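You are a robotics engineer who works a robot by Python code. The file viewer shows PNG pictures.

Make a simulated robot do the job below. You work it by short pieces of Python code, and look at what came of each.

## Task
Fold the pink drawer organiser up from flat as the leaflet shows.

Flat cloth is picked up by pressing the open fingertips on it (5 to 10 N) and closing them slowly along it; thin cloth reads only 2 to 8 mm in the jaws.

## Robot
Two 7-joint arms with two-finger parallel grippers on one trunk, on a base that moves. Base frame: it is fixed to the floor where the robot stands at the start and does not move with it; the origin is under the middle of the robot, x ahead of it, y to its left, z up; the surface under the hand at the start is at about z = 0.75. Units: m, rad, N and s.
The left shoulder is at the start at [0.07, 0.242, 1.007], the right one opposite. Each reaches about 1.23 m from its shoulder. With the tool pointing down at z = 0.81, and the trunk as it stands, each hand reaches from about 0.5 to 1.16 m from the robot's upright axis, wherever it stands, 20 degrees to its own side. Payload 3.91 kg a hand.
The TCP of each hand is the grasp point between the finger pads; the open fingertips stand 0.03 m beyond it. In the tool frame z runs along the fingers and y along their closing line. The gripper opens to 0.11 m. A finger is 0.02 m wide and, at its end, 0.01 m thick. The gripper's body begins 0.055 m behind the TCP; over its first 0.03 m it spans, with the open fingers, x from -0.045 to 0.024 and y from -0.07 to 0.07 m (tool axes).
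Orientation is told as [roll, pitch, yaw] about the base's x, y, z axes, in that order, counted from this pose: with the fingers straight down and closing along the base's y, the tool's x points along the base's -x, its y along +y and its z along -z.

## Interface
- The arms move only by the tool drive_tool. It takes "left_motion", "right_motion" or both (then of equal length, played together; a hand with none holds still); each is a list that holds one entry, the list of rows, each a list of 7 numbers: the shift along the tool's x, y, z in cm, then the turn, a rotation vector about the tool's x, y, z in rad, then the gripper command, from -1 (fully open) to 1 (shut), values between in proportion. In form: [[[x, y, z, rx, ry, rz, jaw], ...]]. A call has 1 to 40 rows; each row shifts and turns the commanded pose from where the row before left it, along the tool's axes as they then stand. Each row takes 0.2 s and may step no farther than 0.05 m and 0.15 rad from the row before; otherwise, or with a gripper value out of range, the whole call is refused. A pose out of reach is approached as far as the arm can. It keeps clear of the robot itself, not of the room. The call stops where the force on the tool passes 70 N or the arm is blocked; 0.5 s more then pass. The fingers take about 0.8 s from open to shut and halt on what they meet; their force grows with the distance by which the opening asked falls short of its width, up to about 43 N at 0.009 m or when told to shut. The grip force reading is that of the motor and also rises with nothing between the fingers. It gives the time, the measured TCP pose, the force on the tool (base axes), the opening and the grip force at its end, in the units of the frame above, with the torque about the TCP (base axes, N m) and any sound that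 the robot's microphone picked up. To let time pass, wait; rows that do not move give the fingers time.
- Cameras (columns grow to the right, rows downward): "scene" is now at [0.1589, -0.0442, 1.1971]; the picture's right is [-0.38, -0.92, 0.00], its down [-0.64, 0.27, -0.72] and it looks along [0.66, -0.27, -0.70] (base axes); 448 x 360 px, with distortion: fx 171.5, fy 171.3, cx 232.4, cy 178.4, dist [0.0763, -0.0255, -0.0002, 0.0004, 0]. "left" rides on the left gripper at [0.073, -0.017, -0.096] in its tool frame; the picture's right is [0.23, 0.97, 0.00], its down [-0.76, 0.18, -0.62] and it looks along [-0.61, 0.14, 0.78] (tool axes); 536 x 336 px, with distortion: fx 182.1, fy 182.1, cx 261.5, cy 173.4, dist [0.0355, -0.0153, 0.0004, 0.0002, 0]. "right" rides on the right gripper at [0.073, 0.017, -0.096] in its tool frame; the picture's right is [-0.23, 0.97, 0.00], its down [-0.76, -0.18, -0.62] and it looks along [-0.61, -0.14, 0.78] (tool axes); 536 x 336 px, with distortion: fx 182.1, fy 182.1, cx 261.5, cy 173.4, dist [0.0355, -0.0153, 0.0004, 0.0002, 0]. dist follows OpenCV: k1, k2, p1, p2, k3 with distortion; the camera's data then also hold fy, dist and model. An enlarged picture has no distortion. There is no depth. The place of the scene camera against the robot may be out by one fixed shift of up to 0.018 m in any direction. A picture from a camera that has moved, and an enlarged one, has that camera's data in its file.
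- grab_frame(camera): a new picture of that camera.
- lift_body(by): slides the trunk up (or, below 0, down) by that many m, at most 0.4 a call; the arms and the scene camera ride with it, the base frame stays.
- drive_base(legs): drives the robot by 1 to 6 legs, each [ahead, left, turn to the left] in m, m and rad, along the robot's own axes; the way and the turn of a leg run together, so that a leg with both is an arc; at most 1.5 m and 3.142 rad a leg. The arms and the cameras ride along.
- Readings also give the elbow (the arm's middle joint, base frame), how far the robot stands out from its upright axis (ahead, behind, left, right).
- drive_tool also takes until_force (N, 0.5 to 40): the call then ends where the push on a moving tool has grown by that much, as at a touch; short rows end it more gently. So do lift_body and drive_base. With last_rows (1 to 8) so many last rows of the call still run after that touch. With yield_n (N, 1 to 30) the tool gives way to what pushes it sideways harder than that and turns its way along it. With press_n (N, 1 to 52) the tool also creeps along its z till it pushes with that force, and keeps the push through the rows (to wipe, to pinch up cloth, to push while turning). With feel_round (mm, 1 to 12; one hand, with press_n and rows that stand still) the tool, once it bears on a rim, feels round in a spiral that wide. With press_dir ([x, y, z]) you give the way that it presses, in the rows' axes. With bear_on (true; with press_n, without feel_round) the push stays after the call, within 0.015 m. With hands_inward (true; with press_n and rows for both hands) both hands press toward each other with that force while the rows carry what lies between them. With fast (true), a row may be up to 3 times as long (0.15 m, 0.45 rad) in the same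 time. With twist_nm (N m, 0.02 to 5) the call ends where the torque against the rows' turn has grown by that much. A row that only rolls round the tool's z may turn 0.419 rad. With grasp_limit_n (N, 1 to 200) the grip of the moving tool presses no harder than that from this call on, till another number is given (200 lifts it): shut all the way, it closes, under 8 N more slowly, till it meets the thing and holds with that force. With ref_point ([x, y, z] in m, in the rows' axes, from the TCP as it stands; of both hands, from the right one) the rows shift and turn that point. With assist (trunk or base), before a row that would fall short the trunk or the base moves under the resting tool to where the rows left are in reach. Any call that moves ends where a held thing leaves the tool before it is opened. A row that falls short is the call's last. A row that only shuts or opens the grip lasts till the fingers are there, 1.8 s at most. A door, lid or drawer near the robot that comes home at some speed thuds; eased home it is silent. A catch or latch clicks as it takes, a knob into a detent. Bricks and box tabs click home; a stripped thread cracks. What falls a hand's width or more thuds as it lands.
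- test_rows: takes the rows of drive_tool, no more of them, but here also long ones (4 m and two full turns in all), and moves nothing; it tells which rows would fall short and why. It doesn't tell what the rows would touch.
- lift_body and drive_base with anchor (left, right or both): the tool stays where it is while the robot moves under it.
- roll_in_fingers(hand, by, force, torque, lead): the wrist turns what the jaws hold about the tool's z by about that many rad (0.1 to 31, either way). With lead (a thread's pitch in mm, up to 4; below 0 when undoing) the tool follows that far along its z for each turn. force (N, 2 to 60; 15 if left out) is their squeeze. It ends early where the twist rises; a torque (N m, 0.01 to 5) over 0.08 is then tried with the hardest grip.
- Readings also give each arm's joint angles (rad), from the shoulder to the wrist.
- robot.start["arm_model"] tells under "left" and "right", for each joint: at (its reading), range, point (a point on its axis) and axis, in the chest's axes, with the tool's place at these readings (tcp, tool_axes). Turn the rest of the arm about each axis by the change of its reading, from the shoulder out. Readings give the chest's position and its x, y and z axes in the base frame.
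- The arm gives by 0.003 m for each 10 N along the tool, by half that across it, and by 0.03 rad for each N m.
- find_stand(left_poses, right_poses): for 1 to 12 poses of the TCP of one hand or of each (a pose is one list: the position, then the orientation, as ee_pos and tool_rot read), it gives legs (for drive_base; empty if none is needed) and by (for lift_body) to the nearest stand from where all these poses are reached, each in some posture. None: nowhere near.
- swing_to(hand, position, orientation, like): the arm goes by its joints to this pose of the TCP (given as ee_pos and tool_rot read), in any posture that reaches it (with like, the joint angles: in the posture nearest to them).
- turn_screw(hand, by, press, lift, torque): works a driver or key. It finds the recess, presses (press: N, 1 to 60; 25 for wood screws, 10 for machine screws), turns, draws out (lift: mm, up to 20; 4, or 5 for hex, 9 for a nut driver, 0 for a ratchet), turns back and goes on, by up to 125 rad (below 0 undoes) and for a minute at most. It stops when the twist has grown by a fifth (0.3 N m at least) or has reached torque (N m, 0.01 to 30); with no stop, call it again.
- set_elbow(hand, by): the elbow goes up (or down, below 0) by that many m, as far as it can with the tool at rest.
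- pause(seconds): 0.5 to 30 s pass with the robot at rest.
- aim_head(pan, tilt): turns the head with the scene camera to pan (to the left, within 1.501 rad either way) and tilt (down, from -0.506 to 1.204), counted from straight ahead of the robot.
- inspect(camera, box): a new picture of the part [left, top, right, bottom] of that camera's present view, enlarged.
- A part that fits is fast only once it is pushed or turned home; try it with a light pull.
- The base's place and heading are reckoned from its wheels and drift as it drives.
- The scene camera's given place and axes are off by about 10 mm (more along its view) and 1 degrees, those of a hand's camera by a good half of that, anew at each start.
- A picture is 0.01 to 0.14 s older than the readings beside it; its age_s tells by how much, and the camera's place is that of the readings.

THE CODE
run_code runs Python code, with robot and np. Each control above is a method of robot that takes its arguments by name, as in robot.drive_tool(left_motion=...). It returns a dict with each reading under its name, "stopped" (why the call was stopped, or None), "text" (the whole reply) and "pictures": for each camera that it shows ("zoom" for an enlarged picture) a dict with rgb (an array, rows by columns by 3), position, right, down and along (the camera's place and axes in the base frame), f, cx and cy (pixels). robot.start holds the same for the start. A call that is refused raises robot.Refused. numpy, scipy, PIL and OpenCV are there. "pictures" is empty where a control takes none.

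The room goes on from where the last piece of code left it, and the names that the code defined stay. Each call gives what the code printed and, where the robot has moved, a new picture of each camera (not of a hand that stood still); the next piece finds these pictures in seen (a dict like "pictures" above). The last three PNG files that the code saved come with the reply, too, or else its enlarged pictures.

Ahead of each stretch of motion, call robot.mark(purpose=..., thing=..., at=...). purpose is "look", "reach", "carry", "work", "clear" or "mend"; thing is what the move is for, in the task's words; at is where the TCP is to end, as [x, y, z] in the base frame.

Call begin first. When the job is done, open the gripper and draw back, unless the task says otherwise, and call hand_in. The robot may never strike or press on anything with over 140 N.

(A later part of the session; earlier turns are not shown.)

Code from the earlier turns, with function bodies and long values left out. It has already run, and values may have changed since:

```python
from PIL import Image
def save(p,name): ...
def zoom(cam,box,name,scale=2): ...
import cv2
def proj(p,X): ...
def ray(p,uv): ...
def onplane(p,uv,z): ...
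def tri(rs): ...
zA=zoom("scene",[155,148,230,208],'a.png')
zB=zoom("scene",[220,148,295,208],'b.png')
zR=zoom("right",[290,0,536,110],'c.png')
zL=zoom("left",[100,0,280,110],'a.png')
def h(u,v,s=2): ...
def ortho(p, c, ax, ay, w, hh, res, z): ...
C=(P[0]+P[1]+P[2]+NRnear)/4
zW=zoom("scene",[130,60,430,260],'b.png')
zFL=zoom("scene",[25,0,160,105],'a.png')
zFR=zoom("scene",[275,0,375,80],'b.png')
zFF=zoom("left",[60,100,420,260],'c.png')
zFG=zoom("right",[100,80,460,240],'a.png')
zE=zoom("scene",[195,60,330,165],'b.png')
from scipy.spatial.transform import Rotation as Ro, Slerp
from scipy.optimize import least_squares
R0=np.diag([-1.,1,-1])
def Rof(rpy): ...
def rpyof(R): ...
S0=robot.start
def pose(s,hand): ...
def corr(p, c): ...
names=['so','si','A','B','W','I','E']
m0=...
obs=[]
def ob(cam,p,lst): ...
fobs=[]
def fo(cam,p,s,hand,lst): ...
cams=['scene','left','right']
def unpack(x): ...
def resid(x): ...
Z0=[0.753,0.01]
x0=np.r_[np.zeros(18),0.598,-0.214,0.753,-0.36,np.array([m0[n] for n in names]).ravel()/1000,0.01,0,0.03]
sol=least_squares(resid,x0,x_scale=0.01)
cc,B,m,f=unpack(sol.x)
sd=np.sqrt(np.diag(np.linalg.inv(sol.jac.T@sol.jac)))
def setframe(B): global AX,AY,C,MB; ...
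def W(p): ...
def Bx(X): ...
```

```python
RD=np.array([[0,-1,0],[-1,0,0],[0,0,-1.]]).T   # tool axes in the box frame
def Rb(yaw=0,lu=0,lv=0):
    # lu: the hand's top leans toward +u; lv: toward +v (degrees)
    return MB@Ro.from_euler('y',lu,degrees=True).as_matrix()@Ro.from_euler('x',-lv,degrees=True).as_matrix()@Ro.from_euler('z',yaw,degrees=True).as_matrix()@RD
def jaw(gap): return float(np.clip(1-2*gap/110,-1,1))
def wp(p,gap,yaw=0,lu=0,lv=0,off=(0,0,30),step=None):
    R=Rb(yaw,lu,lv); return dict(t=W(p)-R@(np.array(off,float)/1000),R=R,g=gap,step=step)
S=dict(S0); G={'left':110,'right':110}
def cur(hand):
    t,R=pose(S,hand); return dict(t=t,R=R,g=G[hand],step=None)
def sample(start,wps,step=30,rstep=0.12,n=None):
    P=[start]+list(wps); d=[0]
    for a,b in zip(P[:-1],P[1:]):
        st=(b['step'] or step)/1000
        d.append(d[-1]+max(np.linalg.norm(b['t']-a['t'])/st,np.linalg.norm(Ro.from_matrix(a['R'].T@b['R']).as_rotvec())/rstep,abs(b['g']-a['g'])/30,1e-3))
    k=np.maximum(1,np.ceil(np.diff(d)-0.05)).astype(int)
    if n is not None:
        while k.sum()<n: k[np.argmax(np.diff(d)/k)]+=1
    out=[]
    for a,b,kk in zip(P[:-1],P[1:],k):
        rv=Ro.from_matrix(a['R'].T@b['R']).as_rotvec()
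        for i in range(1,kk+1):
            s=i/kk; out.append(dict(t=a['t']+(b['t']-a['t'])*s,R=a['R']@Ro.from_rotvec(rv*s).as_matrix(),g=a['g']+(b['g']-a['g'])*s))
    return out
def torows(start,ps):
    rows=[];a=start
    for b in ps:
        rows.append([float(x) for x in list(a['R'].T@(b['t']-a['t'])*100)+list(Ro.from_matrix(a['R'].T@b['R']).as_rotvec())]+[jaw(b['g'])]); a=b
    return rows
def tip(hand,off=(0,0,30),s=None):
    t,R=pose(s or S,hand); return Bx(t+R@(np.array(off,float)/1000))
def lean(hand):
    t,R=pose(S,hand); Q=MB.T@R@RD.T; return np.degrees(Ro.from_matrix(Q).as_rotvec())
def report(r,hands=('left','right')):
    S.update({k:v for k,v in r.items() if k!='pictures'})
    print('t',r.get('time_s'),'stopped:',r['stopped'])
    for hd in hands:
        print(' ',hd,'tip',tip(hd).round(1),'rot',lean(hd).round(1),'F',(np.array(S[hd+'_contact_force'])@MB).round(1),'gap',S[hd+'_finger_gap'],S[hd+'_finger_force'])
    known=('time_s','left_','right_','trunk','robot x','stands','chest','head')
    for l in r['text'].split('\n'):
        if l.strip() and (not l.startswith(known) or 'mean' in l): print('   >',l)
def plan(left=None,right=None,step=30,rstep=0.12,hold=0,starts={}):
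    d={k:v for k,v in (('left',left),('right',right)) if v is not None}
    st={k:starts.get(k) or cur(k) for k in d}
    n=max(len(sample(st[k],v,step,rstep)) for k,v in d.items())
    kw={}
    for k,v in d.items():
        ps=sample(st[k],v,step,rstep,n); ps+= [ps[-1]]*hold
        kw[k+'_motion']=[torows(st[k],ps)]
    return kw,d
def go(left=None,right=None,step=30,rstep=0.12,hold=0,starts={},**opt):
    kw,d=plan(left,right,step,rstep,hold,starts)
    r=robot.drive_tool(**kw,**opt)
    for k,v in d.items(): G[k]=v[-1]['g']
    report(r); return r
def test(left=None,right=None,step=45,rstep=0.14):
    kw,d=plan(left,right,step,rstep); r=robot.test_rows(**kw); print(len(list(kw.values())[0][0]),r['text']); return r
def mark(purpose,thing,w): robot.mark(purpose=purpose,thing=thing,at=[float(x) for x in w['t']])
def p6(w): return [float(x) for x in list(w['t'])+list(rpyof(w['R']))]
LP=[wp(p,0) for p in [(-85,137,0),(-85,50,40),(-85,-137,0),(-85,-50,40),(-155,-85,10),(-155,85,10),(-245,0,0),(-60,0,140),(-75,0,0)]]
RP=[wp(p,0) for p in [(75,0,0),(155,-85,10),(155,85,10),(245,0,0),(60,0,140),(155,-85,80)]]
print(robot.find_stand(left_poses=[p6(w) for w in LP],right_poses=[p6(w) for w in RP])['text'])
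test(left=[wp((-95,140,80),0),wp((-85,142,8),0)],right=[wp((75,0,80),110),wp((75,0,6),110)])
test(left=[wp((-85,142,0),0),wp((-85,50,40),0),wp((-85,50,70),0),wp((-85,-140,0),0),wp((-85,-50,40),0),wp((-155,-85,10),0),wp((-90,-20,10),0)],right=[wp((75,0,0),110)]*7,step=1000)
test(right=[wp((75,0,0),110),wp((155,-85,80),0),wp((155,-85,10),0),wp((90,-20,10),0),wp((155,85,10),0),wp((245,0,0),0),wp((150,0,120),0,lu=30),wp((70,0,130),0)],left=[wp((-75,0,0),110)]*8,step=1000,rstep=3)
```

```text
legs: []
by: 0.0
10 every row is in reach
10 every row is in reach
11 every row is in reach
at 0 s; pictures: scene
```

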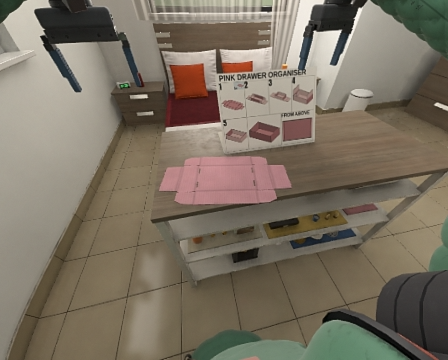

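```python
Lw=[wp((-88,139,40),0,step=38),wp((-85,142,16),0,step=25),wp((-85,142,6),0,step=12)]
Rw=[wp((78,2,42),110,step=38),wp((75,0,18),110,step=25),wp((75,0,7),110,step=12)]
mark("reach","pink drawer organiser: far long wall and floor",Lw[-1])
r=go(Lw,Rw)
print(r['text'])
```

```text
t 3.6 stopped: None
  left tip [-83.2 143.4   7.1] rot [ 0.3 -0.3 -0.1] F [ 0.7  0.1 -0.9] gap 0.0 32.6
  right tip [72.9 -0.2  9.9] rot [-0.   0.1  0.1] F [ 1.  -0.4 -0.3] gap 0.1099 0.0
   > left joints allow a turn about the tool's z of: [0.698, -5.061]
   > right joints allow a turn about the tool's z of: [4.538, -1.396]
time_s: 3.6
left_ee_pos: [0.7614, -0.1799, 0.7884]
left_tool_rot: [-0.006, -0.006, -0.363]
left_contact_force: [-0.2, -0.7, -0.9]
left_torque: [-0.02, 0.0, 0.02]
left_finger_gap: 0.0
left_finger_force: 32.6
left_joint angles: [1.553, 0.183, -1.587, 1.538, -1.599, 1.539, -2.15]
left_elbow: [0.6077, 0.3076, 0.9982]
right_ee_pos: [0.572, -0.2754, 0.7912]
right_tool_rot: [0.002, 0.0, -0.36]
right_contact_force: [-0.7, -0.8, -0.3]
right_torque: [-0.02, 0.01, -0.02]
right_finger_gap: 0.1099
right_finger_force: 0.0
right_joint angles: [1.508, 1.134, -1.545, 2.302, -1.62, 1.564, -1.616]
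right_elbow: [0.3326, -0.7171, 0.9902]
left joints allow a turn about the tool's z of: [0.698, -5.061]
right joints allow a turn about the tool's z of: [4.538, -1.396]
trunk travel left (down, up): [-0.452, 0.488]
robot x, y, heading: [0.0019, 0.0011, -0.003]
stands out: [0.812, 0.27, 0.373, 0.799]
chest position: [0.0102, -0.0033, 1.0062]
chest axes: [[1.0, 0.0, -0.0095], [0.0, 1.0, 0.0035], [0.0095, -0.0035, 0.9999]]
head pan, tilt: [-0.391, 0.759]
at 4 s; pictures: scene, right, left
```

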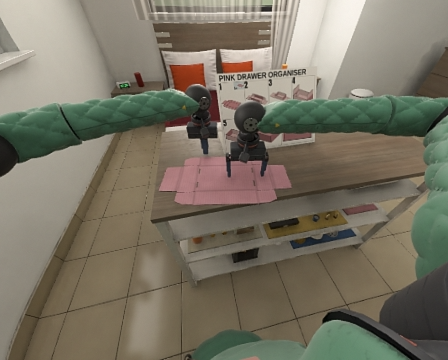

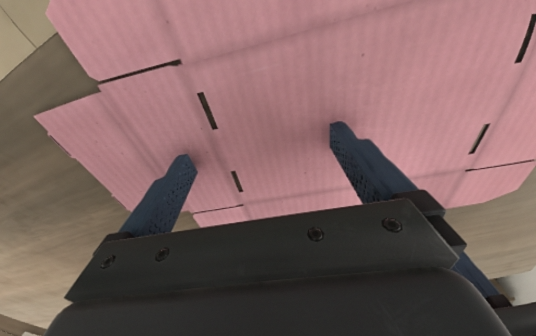

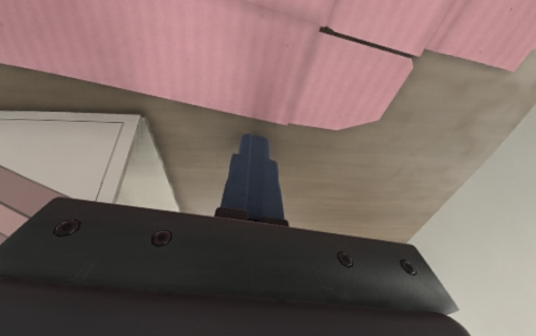

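```python
def overlay(cam,box,name,extra=None,scale=2,flat=True):
    if box is None:
        r=robot.grab_frame(camera=cam); p=r['pictures'][cam]
    else:
        r=robot.inspect(camera=cam,box=box); p=r['pictures']['zoom']
    q=corr(p,cc[cam])
    im=cv2.resize(np.asarray(p['rgb']).astype(np.uint8),None,fx=scale,fy=scale,interpolation=cv2.INTER_CUBIC)
    def dot(X,col):
        uv,z=proj(q,X)
        if z>0.01 and np.abs(uv).max()<3000: cv2.circle(im,tuple(int(round((a+0.5)*scale-0.5)) for a in uv),2,col,-1)
    if flat:
        for n in names:
            for su in (-1,1):
                for sv in (-1,1): dot(W((su*m[n][0]*1000,sv*m[n][1]*1000,0)),(0,255,0))
        for hd in ('left','right'):
            t,R=pose(S,hd); g=S[hd+'_finger_gap']
            for sx in (-1,1):
                for sy in (-1,1): dot(t+R@np.array([sx*f[0],sy*(g/2+f[1]),f[2]]),(255,255,0))
    for X in extra or []: dot(W(X),(0,255,255))
    Image.fromarray(im).save(name); return p
S1=dict(S)
pL1=overlay("left",[200,0,536,200],'a.png')
pR1=overlay("right",[20,30,380,250],'b.png')
pS1=overlay("scene",[175,130,285,210],'c.png')
```

```text
at 4 s; pictures: a.png, b.png, c.png
```

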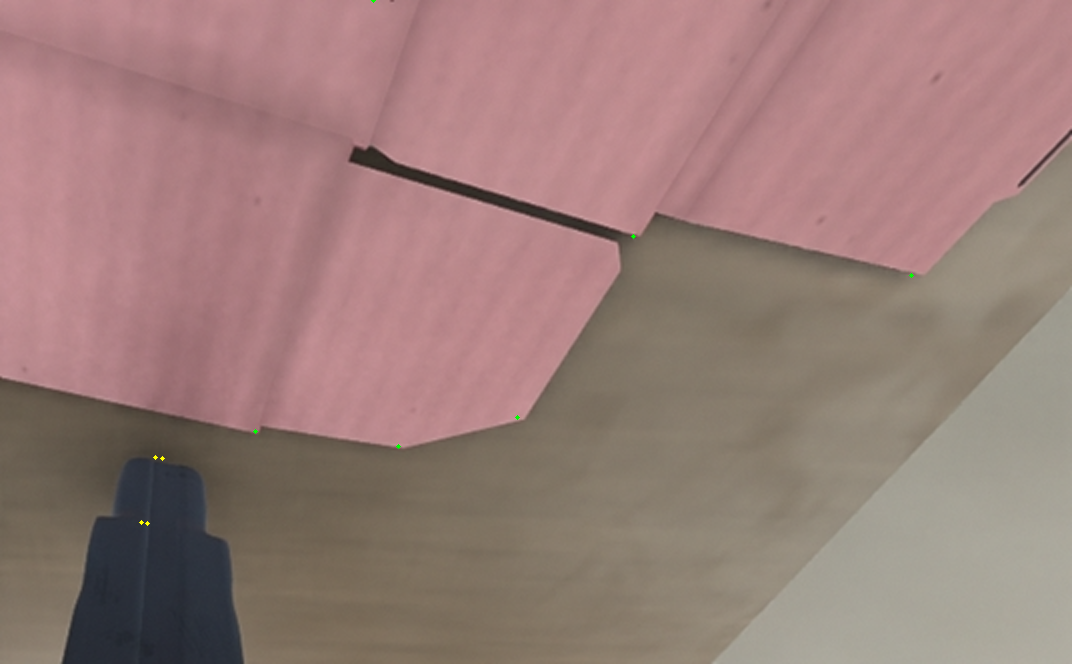

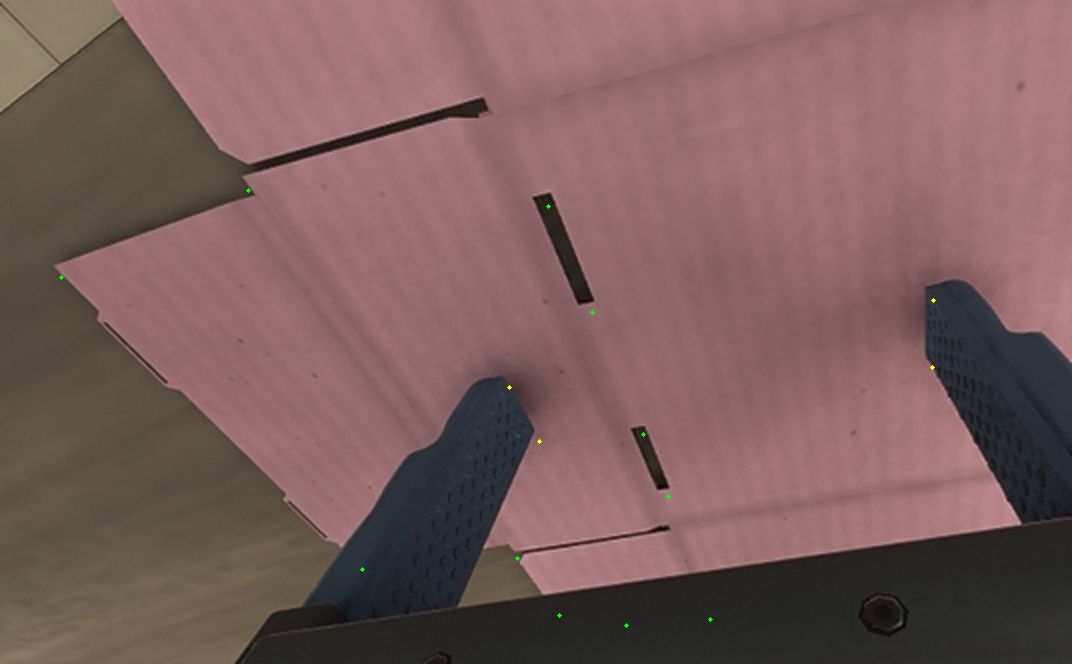

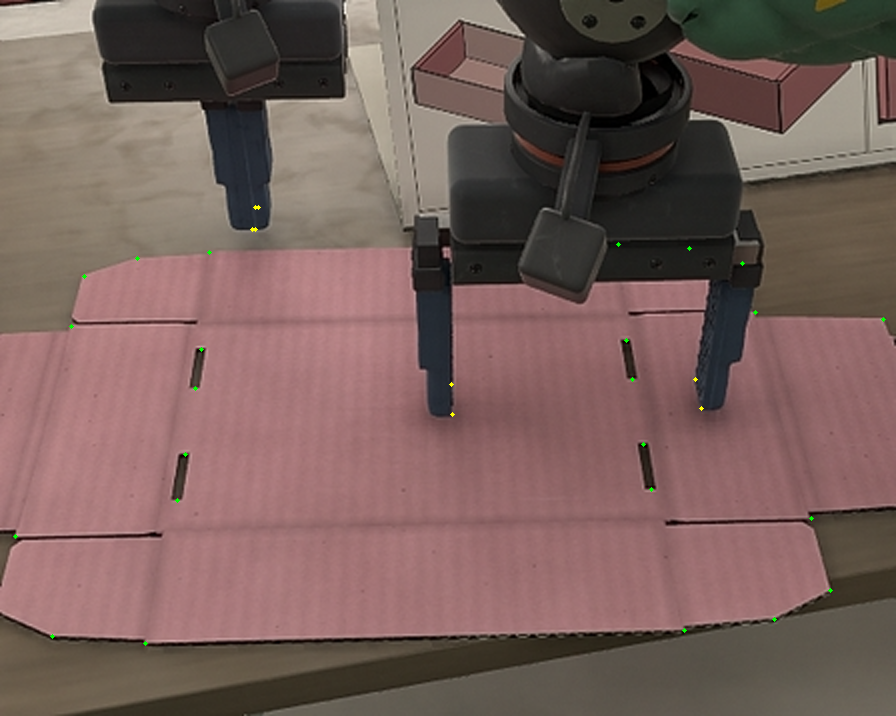

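```python
def mount(p,s,hd):
    t,R=pose(s,hd); M=np.stack([p['right'],p['down'],p['along']],1)
    return (R.T@(p['position']-t)*1000).round(1), np.degrees(Ro.from_matrix(R.T@M).as_rotvec()).round(2), p['f'],p['cx'],p['cy'],p['rgb'].shape
for p,s,hd in [(zFG,S0,'right'),(zR,S0,'right'),(pR1,S1,'right'),(zFF,S0,'left'),(zL,S0,'left'),(pL1,S1,'left')]: print(hd,mount(p,s,hd))
pR2=overlay("right",[100,80,460,240],'a.png')
pR3=overlay("right",None,'b.png')
print(mount(pR2,S1,'right'))
```

```text
right (array([ 73. ,  16.1, -97. ]), array([-27.54, -34.55,  98.82]), 276.3, 240.7, 185.9, (332, 536, 3))
right (array([ 73. ,  16.1, -97. ]), array([-27.54, -34.55,  98.82]), 357.7, -54.9, 414.0, (332, 536, 3))
right (array([ 75.4,  15.3, -95. ]), array([-27.33, -34.57,  98.7 ]), 271.5, 361.5, 216.7, (332, 536, 3))
left (array([ 72.4, -17.2, -95.8]), array([-32.54, -25.92,  73.77]), 276.3, 299.8, 156.0, (332, 536, 3))
left (array([ 72.4, -17.2, -95.8]), array([-32.54, -25.92,  73.77]), 550.1, 480.3, 517.7, (332, 536, 3))
left (array([ 71.5, -15.6, -97.3]), array([-32.54, -25.69,  73.76]), 269.6, 90.6, 287.2, (332, 536, 3))
(array([ 75.4,  15.3, -95. ]), array([-27.33, -34.57,  98.7 ]), 276.3, 240.7, 185.9, (332, 536, 3))
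at 4 s; pictures: a.png, b.png
```

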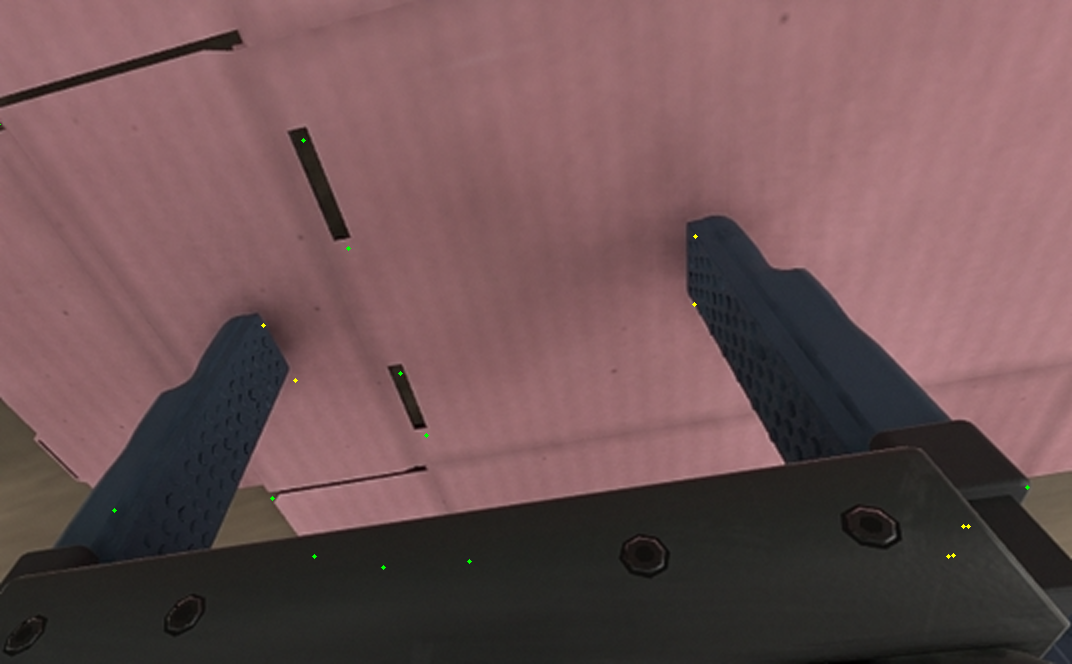

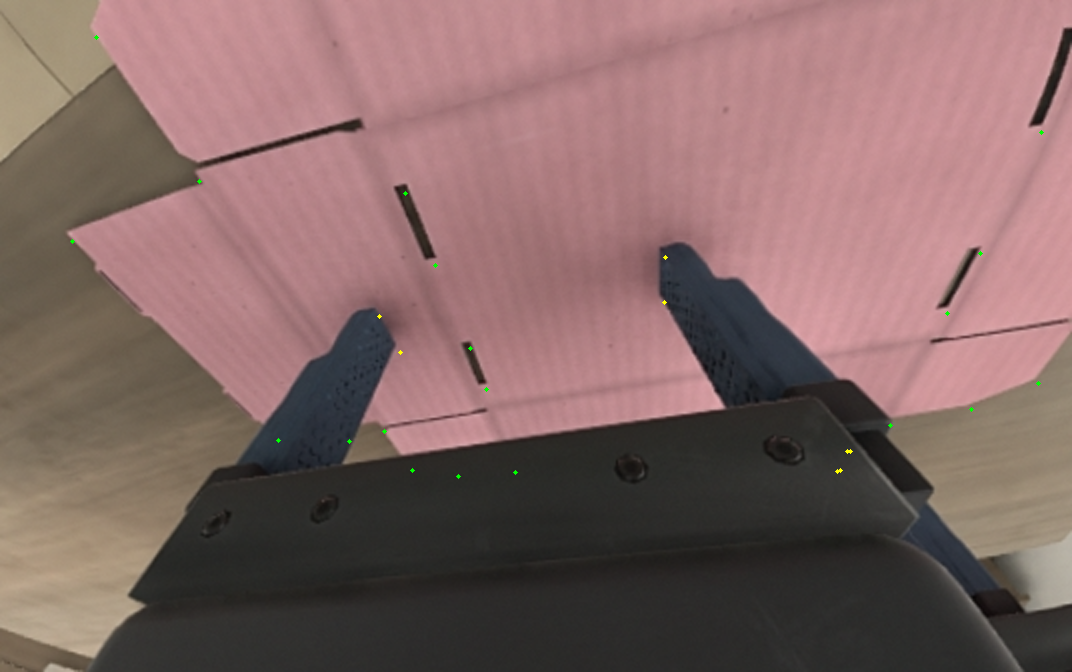

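```python
MNT={}
for hd,p in (('left',zFF),('right',zFG)):
    q=corr(p,cc[hd]); t,R=pose(S0,hd); MNT[hd]=(R.T@(q['position']-t),R.T@np.stack([q['right'],q['down'],q['along']],1))
def cam(p,name,s=None):
    if name=='scene': return corr(p,cc['scene'])
    t,R=pose(s or S,name); q=dict(p); q['position']=t+R@MNT[name][0]; q['right'],q['down'],q['along']=(R@MNT[name][1]).T; return q
def rel(hand,d,gap=None,step=None):
    c=cur(hand); c['t']=c['t']+MB@np.array(d,float)/1000; c['step']=step
    if gap is not None: c['g']=gap
    return c
mark("work","pink drawer organiser: hold the floor down",wp((73,0,0),110))
r=go(right=[rel('right',(0,0,-7))],step=4,hold=3,press_n=16,bear_on=True)
mark("reach","pink drawer organiser: edge of the far long wall",wp((-84,135,-2.5),0))
r=go(left=[rel('left',(0,-4,-6),step=5),rel('left',(0,-4,-13),step=1)],until_force=2.5)
```

```text
t 5.0 stopped: None
  left tip [-82.8 143.4   7.2] rot [ 0.3 -0.3 -0.1] F [ 0.4 -0.2  0.6] gap 0.0 33.3
  right tip [73.3 -1.1  1.7] rot [0.  0.  0.1] F [ 2.1 -3.5 16.3] gap 0.1099 0.1
   > left_mean force: [0.17, -0.04, -0.04]
   > right_mean force: [-2.21, -0.43, 20.58]
   > right joints allow a turn about the tool's z of: [4.538, -1.222]
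t 7.2 stopped: stopped in row 9 (left hand): the force on the tool changed by as much as was asked; the commanded pose now lies on the row's line, as far along as the tool got
  left tip [-83.5 138.   -1.3] rot [ 0.3 -0.3 -0.1] F [-0.3 -0.7  1.5] gap 0.0 33.3
  right tip [73.3 -1.1  1.7] rot [0.1 0.  0.1] F [ 2.9 -2.3 15.7] gap 0.1099 0.0
   > left joints allow a turn about the tool's z of: [0.698, -5.061]
   > stopped in row 9 (left hand): the force on the tool changed by as much as was asked; the commanded pose now lies on the row's line, as far along as the tool got
at 7 s; pictures: scene, right, left
```

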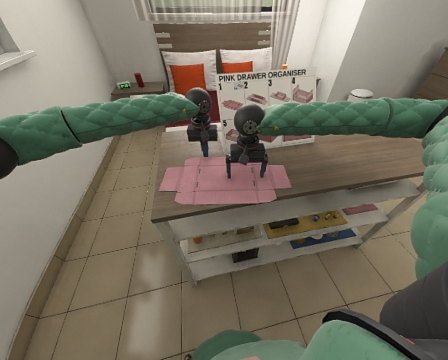

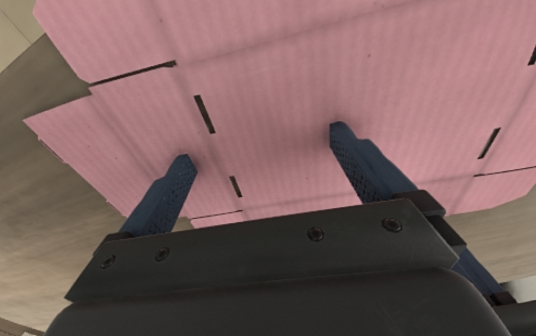

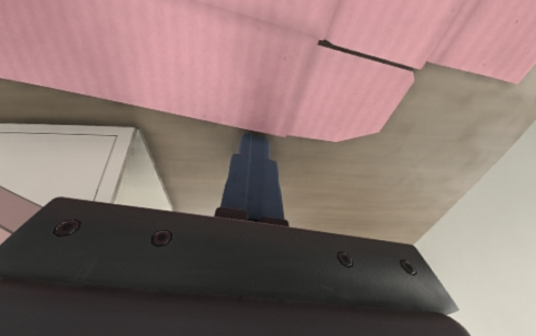

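```python
def look(name,box,fn,extra=None,lines=None,scale=2):
    if box is None: p=robot.grab_frame(camera=name)['pictures'][name]
    else: p=robot.inspect(camera=name,box=box)['pictures']['zoom']
    q=cam(p,name); draw(q,fn,extra,lines,scale); return q
def draw(q,fn,extra=None,lines=None,scale=2):
    im=cv2.resize(np.asarray(q['rgb']).astype(np.uint8),None,fx=scale,fy=scale,interpolation=cv2.INTER_CUBIC)
    def px(X):
        uv,z=proj(q,W(X))
        return tuple(int(round((a+0.5)*scale-0.5)) for a in uv) if z>0.01 and np.abs(uv).max()<5000 else None
    for X in extra or []:
        if px(X): cv2.circle(im,px(X),2,(0,255,255),-1)
    for L in lines or []:
        for a,b in zip(L,list(L[1:])+[L[0]]):
            if px(a) and px(b): cv2.line(im,px(a),px(b),(0,255,0),1,cv2.LINE_AA)
    Image.fromarray(im).save(fn)
q=look("left",[205,100,325,175],'a.png',extra=[(-105.9,124.7,0),tip('left',(9.6,0,30))])
q2=look("scene",[175,125,250,185],'b.png',extra=[(-105.9,124.7,0),tip('left',(9.6,0,30))])
```

```text
at 7 s; pictures: a.png, b.png
```

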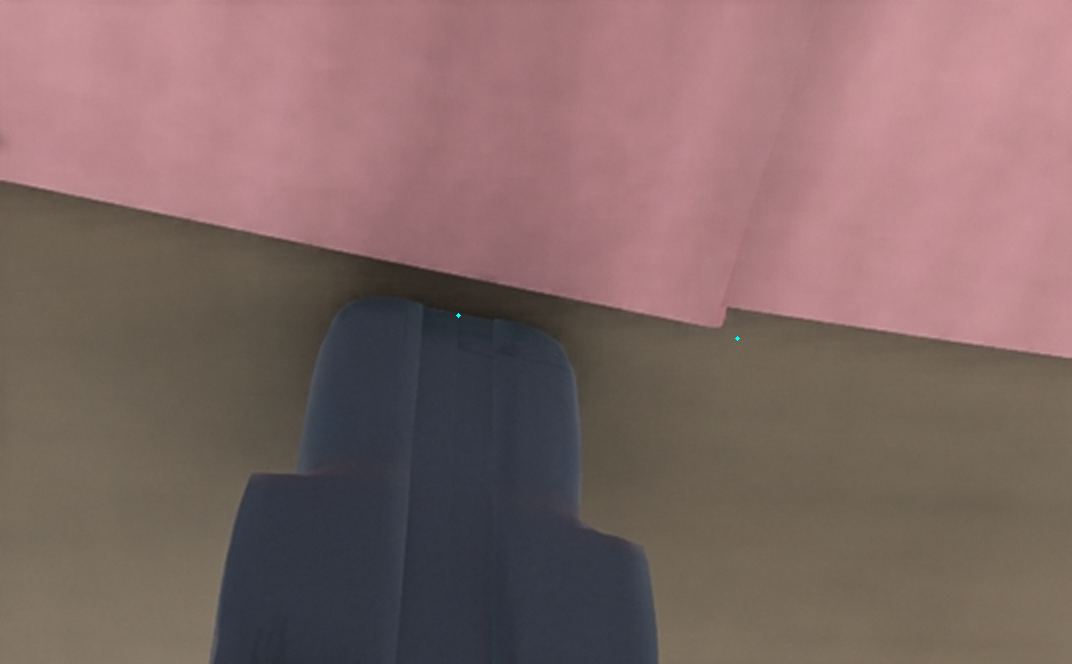

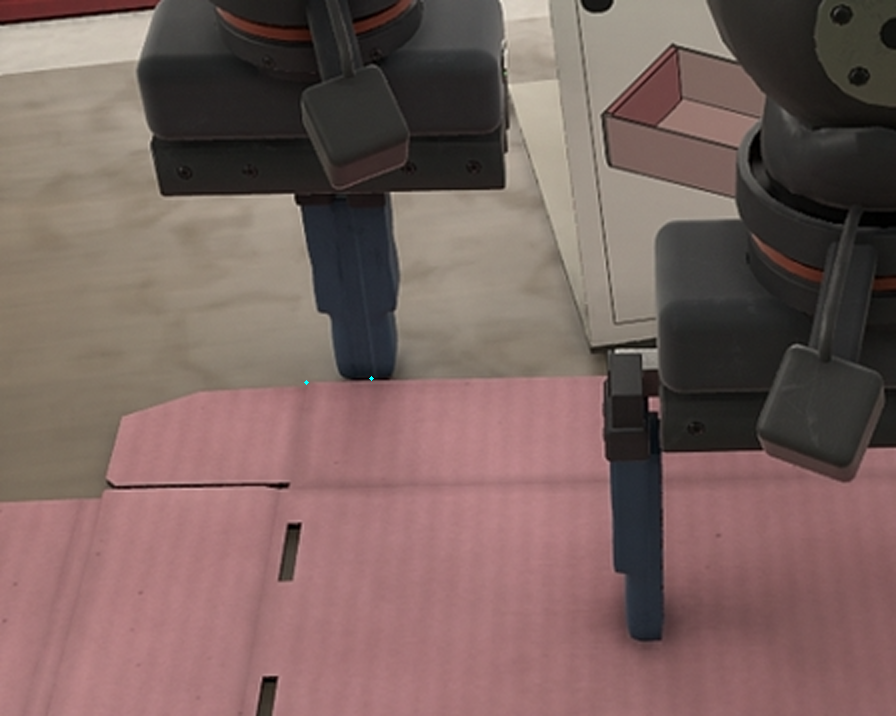

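```python
r=go(left=[rel('left',(0,-1,0.2),step=1.1),rel('left',(0,-8,0.2),step=1.2)],until_force=3.5)
def arc_rel(hand,out,L,angs,z0=-1.0,a0=0):
    # shifts of a contact point that rides on a panel's edge; out: the panel's outward direction when flat
    out=np.array(out,float); up=np.array([0,0,1.])
    def P(a):
        a=np.radians(a); return out*(L*np.cos(a)-z0*np.sin(a))+up*(L*np.sin(a)+z0*np.cos(a))
    return [rel(hand,P(a)-P(a0),step=50) for a in angs]
def tooldir(hand,d):
    d=np.array(d,float); d/=np.linalg.norm(d); return [float(x) for x in pose(S,hand)[1].T@MB@d]
if r['stopped']:
    T0=tip('left')
    w=arc_rel('left',(0,1,0),57.5,[0,2,5,9,14,20,26,32,38,44,50])
    mark("work","pink drawer organiser: fold the far long wall up",w[-1])
    r=go(left=w,press_n=5,press_dir=tooldir('left',(0,-1,-0.15)))
    q=look("left",[150,30,450,215],'a.png')
    q2=look("scene",[170,115,290,210],'b.png')
```

```text
t 8.1 stopped: stopped in row 2 (left hand): the force on the tool changed by as much as was asked; the commanded pose now lies on the row's line, as far along as the tool got
  left tip [-84.8 137.1  -1.6] rot [ 0.2 -0.3 -0.1] F [-0.2 -1.8  1.3] gap 0.0 33.0
  right tip [73.3 -1.1  1.7] rot [0.1 0.  0.1] F [ 2.1 -2.7 15.6] gap 0.1099 0.0
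   > left joints allow a turn about the tool's z of: [0.698, -5.061]
   > stopped in row 2 (left hand): the force on the tool changed by as much as was asked; the commanded pose now lies on the row's line, as far along as the tool got
t 10.7 stopped: None
  left tip [-85.3 106.4  41.5] rot [ 0.5 -0.2 -0.1] F [-0.2  0.   0.3] gap 0.0 33.6
  right tip [73.2 -1.   1.7] rot [0.1 0.  0.1] F [ 2.7 -2.3 16.3] gap 0.1099 0.1
   > left joints allow a turn about the tool's z of: [0.873, -5.061]
at 11 s; pictures: scene, left, a.png, b.png
```

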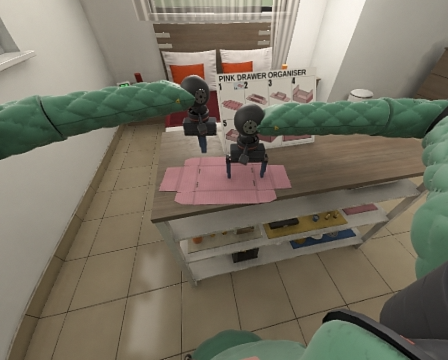

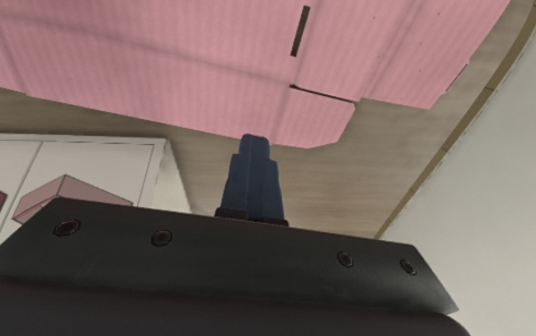

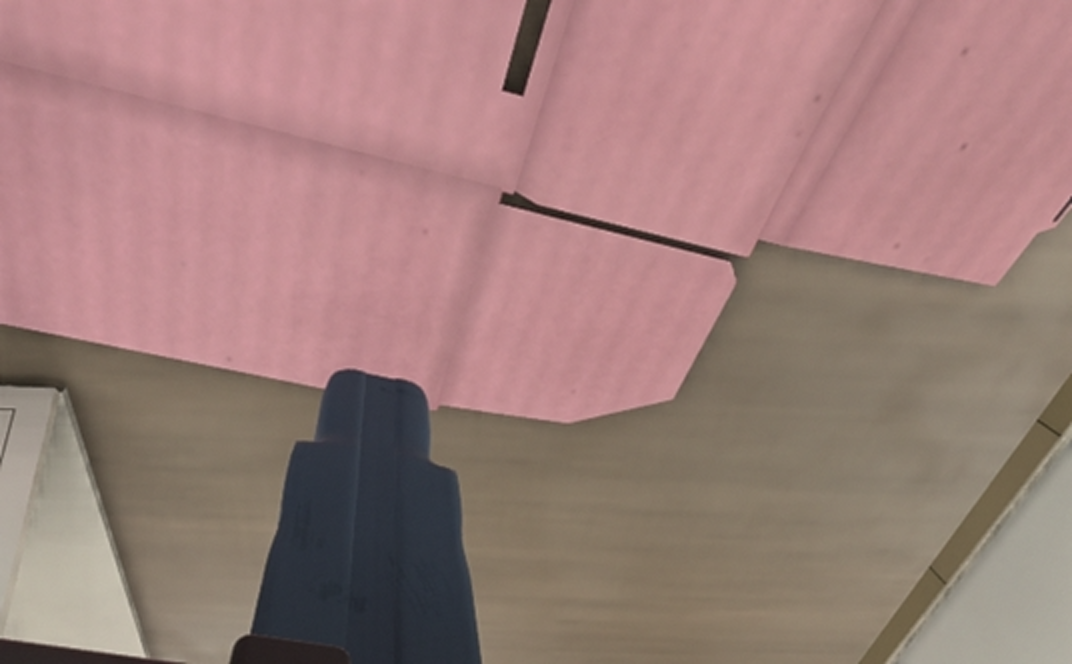

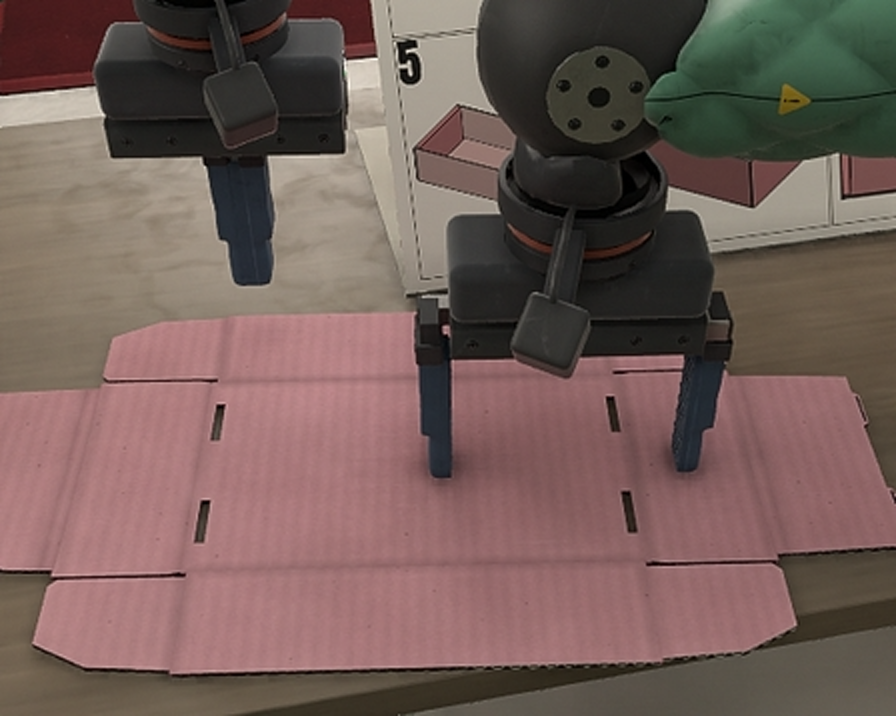

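```python
w=[wp((-85,132,16),0,step=20),wp((-85,137,3),0,step=8)]
mark("mend","pink drawer organiser: edge of the far long wall",wp((-85,134.5,-1),0))
r=go(left=w)
r=go(left=[rel('left',(0,0,-8),step=1)],until_force=3)
print(r['text'])
q=look("left",[205,100,325,175],'a.png',extra=[(-105.9,124.7,1.4),tip('left',(9.6,0,30))])
```

```text
t 11.9 stopped: None
  left tip [-84.4 136.3   0.8] rot [-0.2  0.2 -0.1] F [0.1 1.  0. ] gap 0.0 32.6
  right tip [73.2 -1.   1.7] rot [0.  0.  0.1] F [ 2.1 -3.  15.2] gap 0.1099 0.0
   > left joints allow a turn about the tool's z of: [0.698, -5.061]
t 13.6 stopped: stopped in row 6 (left hand): the force on the tool changed by as much as was asked; the commanded pose now lies on the row's line, as far along as the tool got
  left tip [-84.7 137.   -1.3] rot [-0.2  0.4 -0.1] F [-1.3  0.   1.5] gap 0.0 33.4
  right tip [73.2 -1.   1.7] rot [0.1 0.  0.1] F [ 2.6 -1.9 15.4] gap 0.1099 0.0
   > left joints allow a turn about the tool's z of: [0.698, -5.061]
   > stopped in row 6 (left hand): the force on the tool changed by as much as was asked; the commanded pose now lies on the row's line, as far along as the tool got
time_s: 13.6
left_ee_pos: [0.7561, -0.1767, 0.78]
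left_tool_rot: [0.007, 0.004, -0.363]
left_contact_force: [0.5, 1.2, 1.5]
left_torque: [0.02, -0.02, 0.01]
left_finger_gap: 0.0
left_finger_force: 33.4
left_joint angles: [1.545, 0.185, -1.595, 1.545, -1.604, 1.545, -2.143]
left_elbow: [0.6076, 0.3057, 0.9943]
right_ee_pos: [0.5711, -0.2753, 0.783]
right_tool_rot: [0.0, -0.001, -0.36]
right_contact_force: [-2.7, -1.8, 15.4]
right_still pressing with: 16
right_torque: [-0.04, 0.07, 0.0]
right_finger_gap: 0.1099
right_finger_force: 0.0
right_joint angles: [1.492, 1.133, -1.546, 2.297, -1.635, 1.557, -1.618]
right_elbow: [0.3324, -0.7144, 0.9886]
left joints allow a turn about the tool's z of: [0.698, -5.061]
trunk travel left (down, up): [-0.453, 0.487]
robot x, y, heading: [0.0019, 0.0011, -0.003]
stands out: [0.807, 0.27, 0.374, 0.798]
chest position: [0.0086, -0.0037, 1.0064]
chest axes: [[1.0, 0.0001, -0.0082], [0.0, 1.0, 0.0031], [0.0082, -0.0031, 1.0]]
head pan, tilt: [-0.391, 0.759]
stopped in row 6 (left hand): the force on the tool changed by as much as was asked; the commanded pose now lies on the row's line, as far along as the tool got
at 14 s; pictures: scene, left, a.png
```

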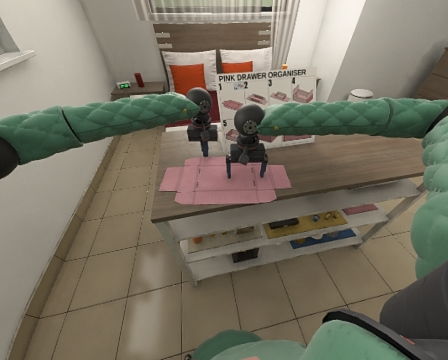

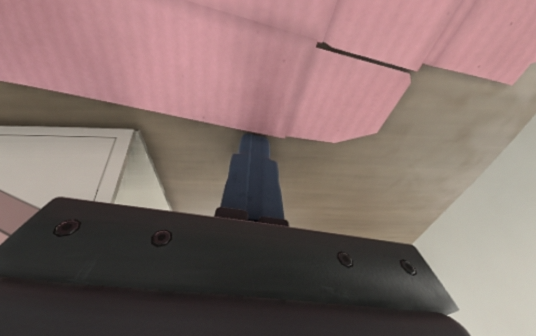

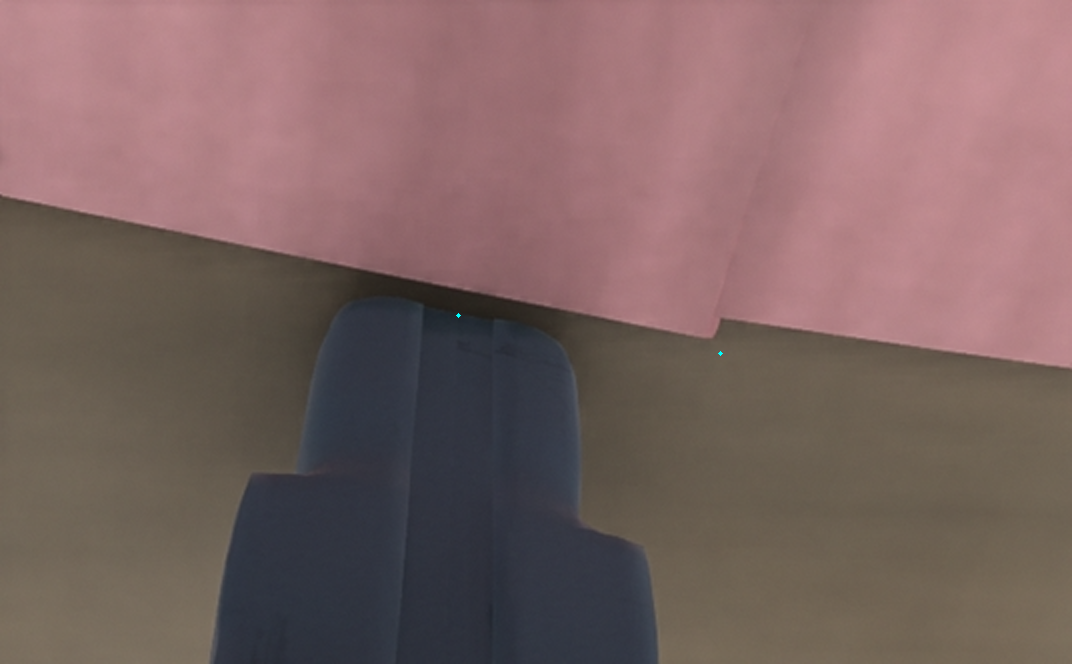

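```python
r=go(left=[rel('left',(0,-1.5,0.6),step=2),rel('left',(0,-3.2,0.6),step=2)],hold=3,press_n=5,press_dir=tooldir('left',(0,-1,0)))
q=look("left",[205,100,325,175],'a.png',extra=[(-105.9,124.7,1.4),tip('left',(9.6,0,30))])
```

```text
t 14.8 stopped: None
  left tip [-83.5 133.3  -0.6] rot [ 0.1  0.3 -0.1] F [ 0.1  2.7 -0.7] gap 0.0 33.1
  right tip [72.9 -1.1  1.7] rot [0.1 0.1 0.3] F [-0.  -1.4 15.8] gap 0.1099 0.0
   > left_mean force: [3.94, -1.28, -0.01]
   > right_mean force: [-3.33, -0.35, 15.91]
   > left joints allow a turn about the tool's z of: [0.698, -5.061]
at 15 s; pictures: scene, left, a.png
```

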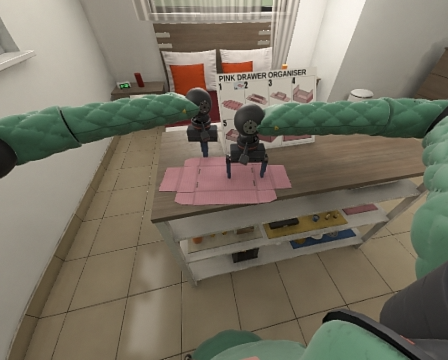

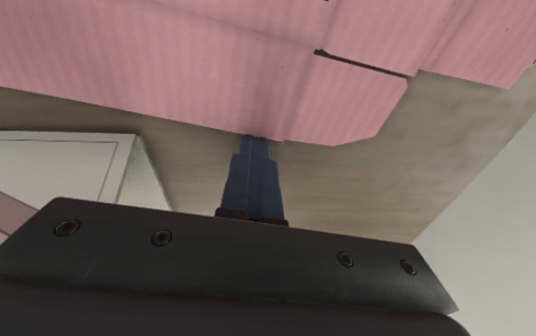

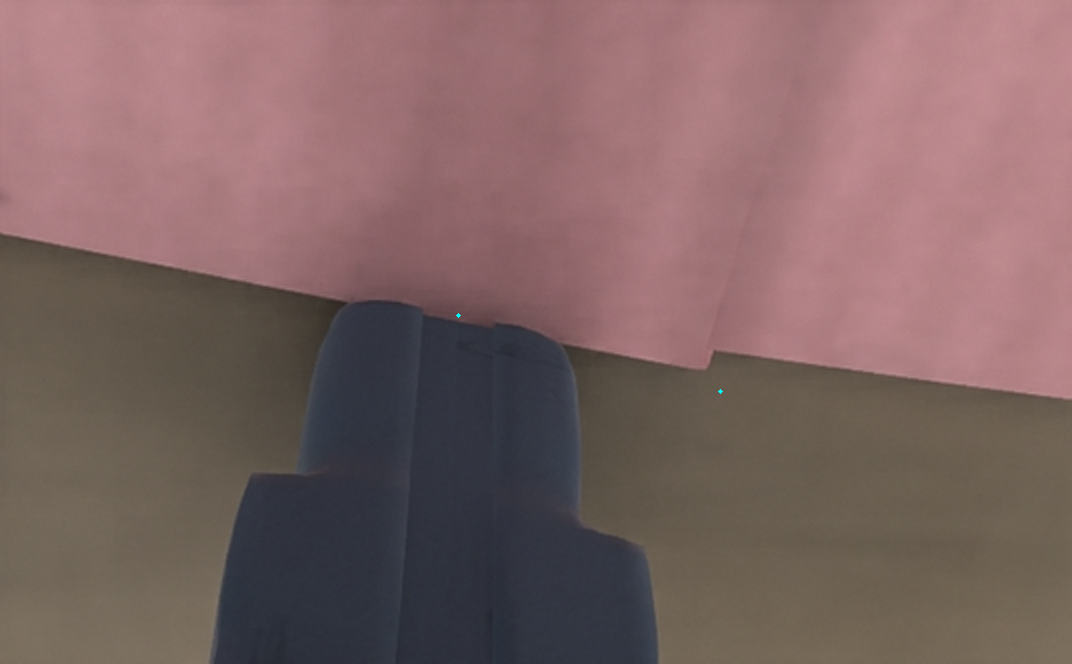

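```python
T0=tip('left')
w=arc_rel('left',(0,1,0),57.5,[1,3,6,10,15,20])
mark("work","pink drawer organiser: fold the far long wall up",wp((-84,60,40),0))
r=go(left=w,hold=2,press_n=5,press_dir=tooldir('left',(0,-1,-0.1)))
q=look("left",[150,30,450,215],'a.png')
q2=look("scene",[170,115,290,210],'b.png')
```

```text
t 16.6 stopped: None
  left tip [-83.4 126.3  19. ] rot [-0.2  0.4 -0.1] F [-0.5 -0.5 -0.6] gap 0.0 33.2
  right tip [73.2 -1.2  1.7] rot [0.1 0.1 0.4] F [-1.2 -1.6 14.5] gap 0.1098 0.2
   > left_mean force: [-0.35, 0.21, -0.07]
   > right_mean force: [-1.47, 1.44, 15.68]
   > left joints allow a turn about the tool's z of: [0.873, -5.061]
at 17 s; pictures: scene, left, a.png, b.png
```

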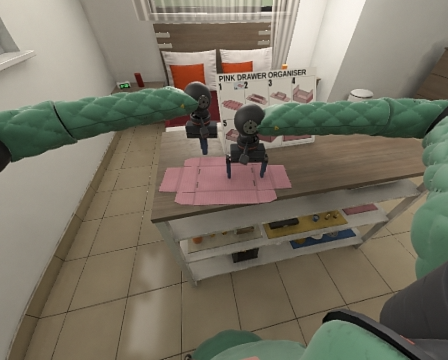

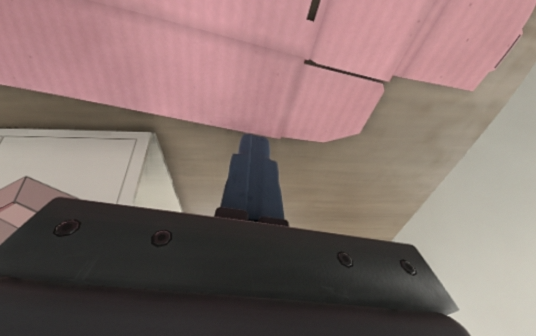

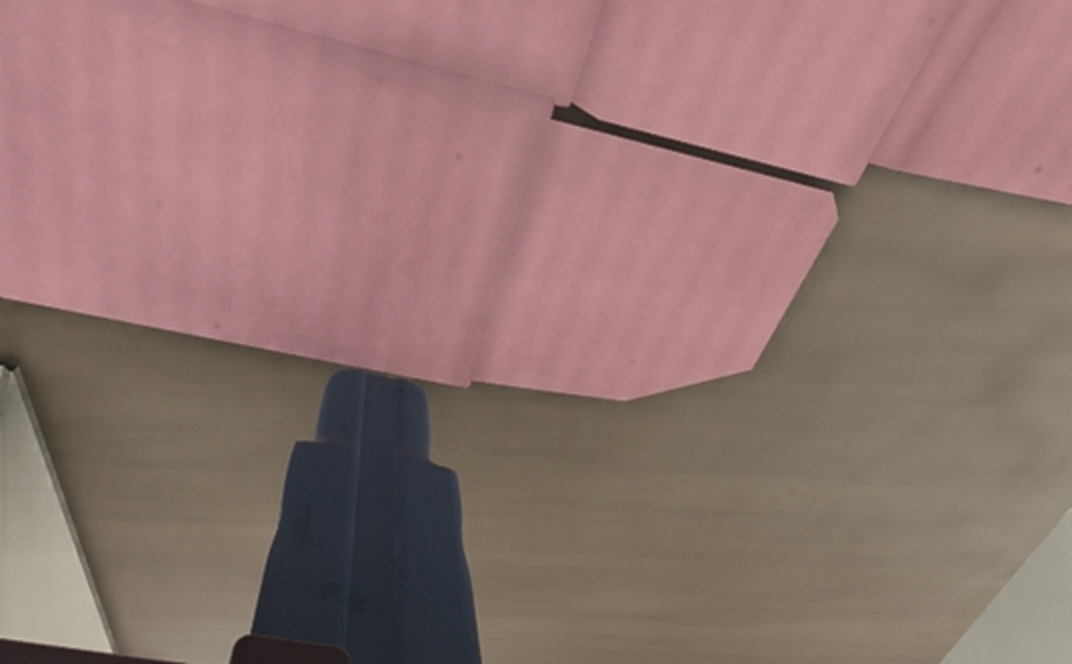

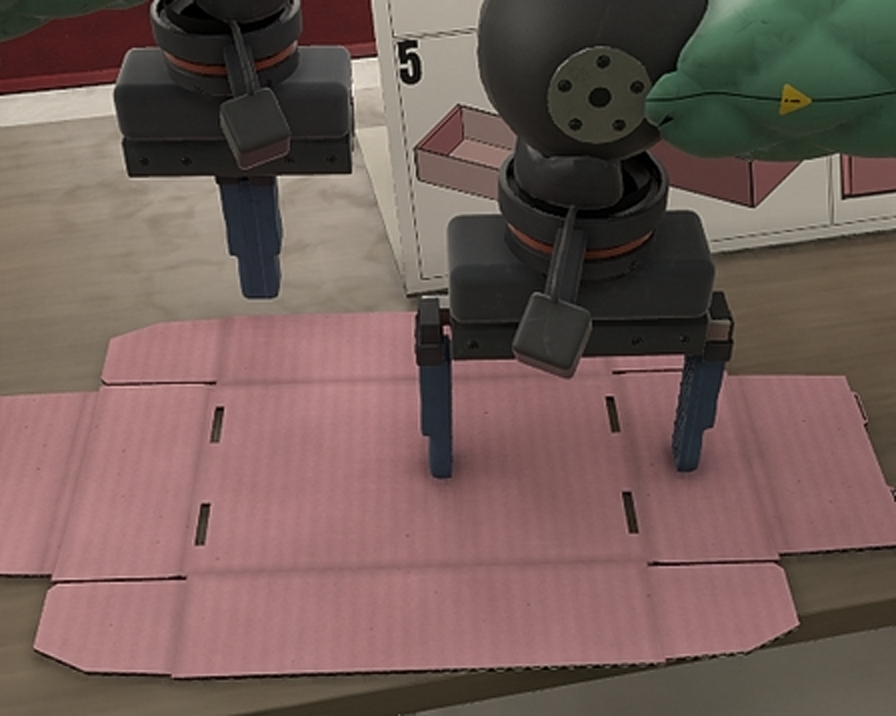

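```python
OFFm=(0,-55,30)
w=[wp((-94,127,14),110,yaw=90,lv=2.3,off=OFFm),wp((-94,127,2),110,yaw=90,lv=2.3,off=OFFm,step=7)]
test(left=w+[wp((-94,104,44),110,yaw=90,lv=2.3,off=OFFm),wp((-94,45,40),50,yaw=90,off=(0,-25,30)),wp((-94,-127,70),110,yaw=90,lv=-2.3,off=(0,55,30)),wp((-94,-127,0),110,yaw=90,lv=-2.3,off=(0,55,30)),wp((-94,-45,40),50,yaw=90,off=(0,25,30))])
```

```text
25 every row is in reach
at 17 s; pictures: scene
```

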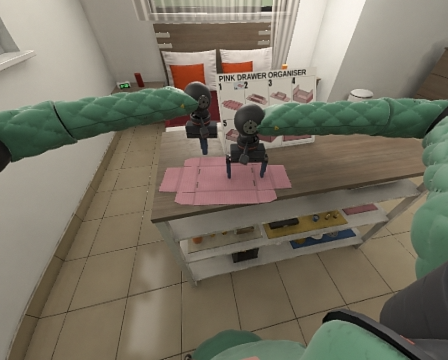

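```python
mark("mend","pink drawer organiser: edge of the far long wall",w[-1])
r=go(left=w,rstep=0.145)
r=go(left=[rel('left',(0,0,-8),step=1)],until_force=3)
print(tip('left',OFFm),tip('left',(0,55,30)),r['left_torque'])
q=look("left",[130,80,260,161],'a.png',extra=[(-105.9,124.7,1.4),tip('left',(9.6,-55,30))])
q2=look("scene",[175,125,250,185],'b.png')
```

```text
t 19.4 stopped: None
  left tip [-93.4  70.    4.8] rot [-2.4  1.7 90.3] F [-0.2  0.2 -0.2] gap 0.11 0.0
  right tip [73.2 -1.2  1.7] rot [-0.1  0.1  0.3] F [-0.7 -2.  15.5] gap 0.1098 0.1
   > left joints allow a turn about the tool's z of: [2.443, -3.491]
t 21.0 stopped: stopped in row 5 (left hand): the force on the tool changed by as much as was asked; the commanded pose now lies on the row's line, as far along as the tool got
  left tip [-93.8  69.5   2. ] rot [-2.2  1.7 90.4] F [-0.8 -0.5  0.4] gap 0.11 0.0
  right tip [73.2 -1.1  1.7] rot [0.1 0.1 0.3] F [-1.2 -2.  15.3] gap 0.1098 0.0
   > left joints allow a turn about the tool's z of: [2.443, -3.491]
   > stopped in row 5 (left hand): the force on the tool changed by as much as was asked; the commanded pose now lies on the row's line, as far along as the tool got
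[-94.1997 124.4703  -0.4376] [-93.4515  14.5794   4.4008] [0.02, -0.04, 0.07]
at 21 s; pictures: scene, left, a.png, b.png
```

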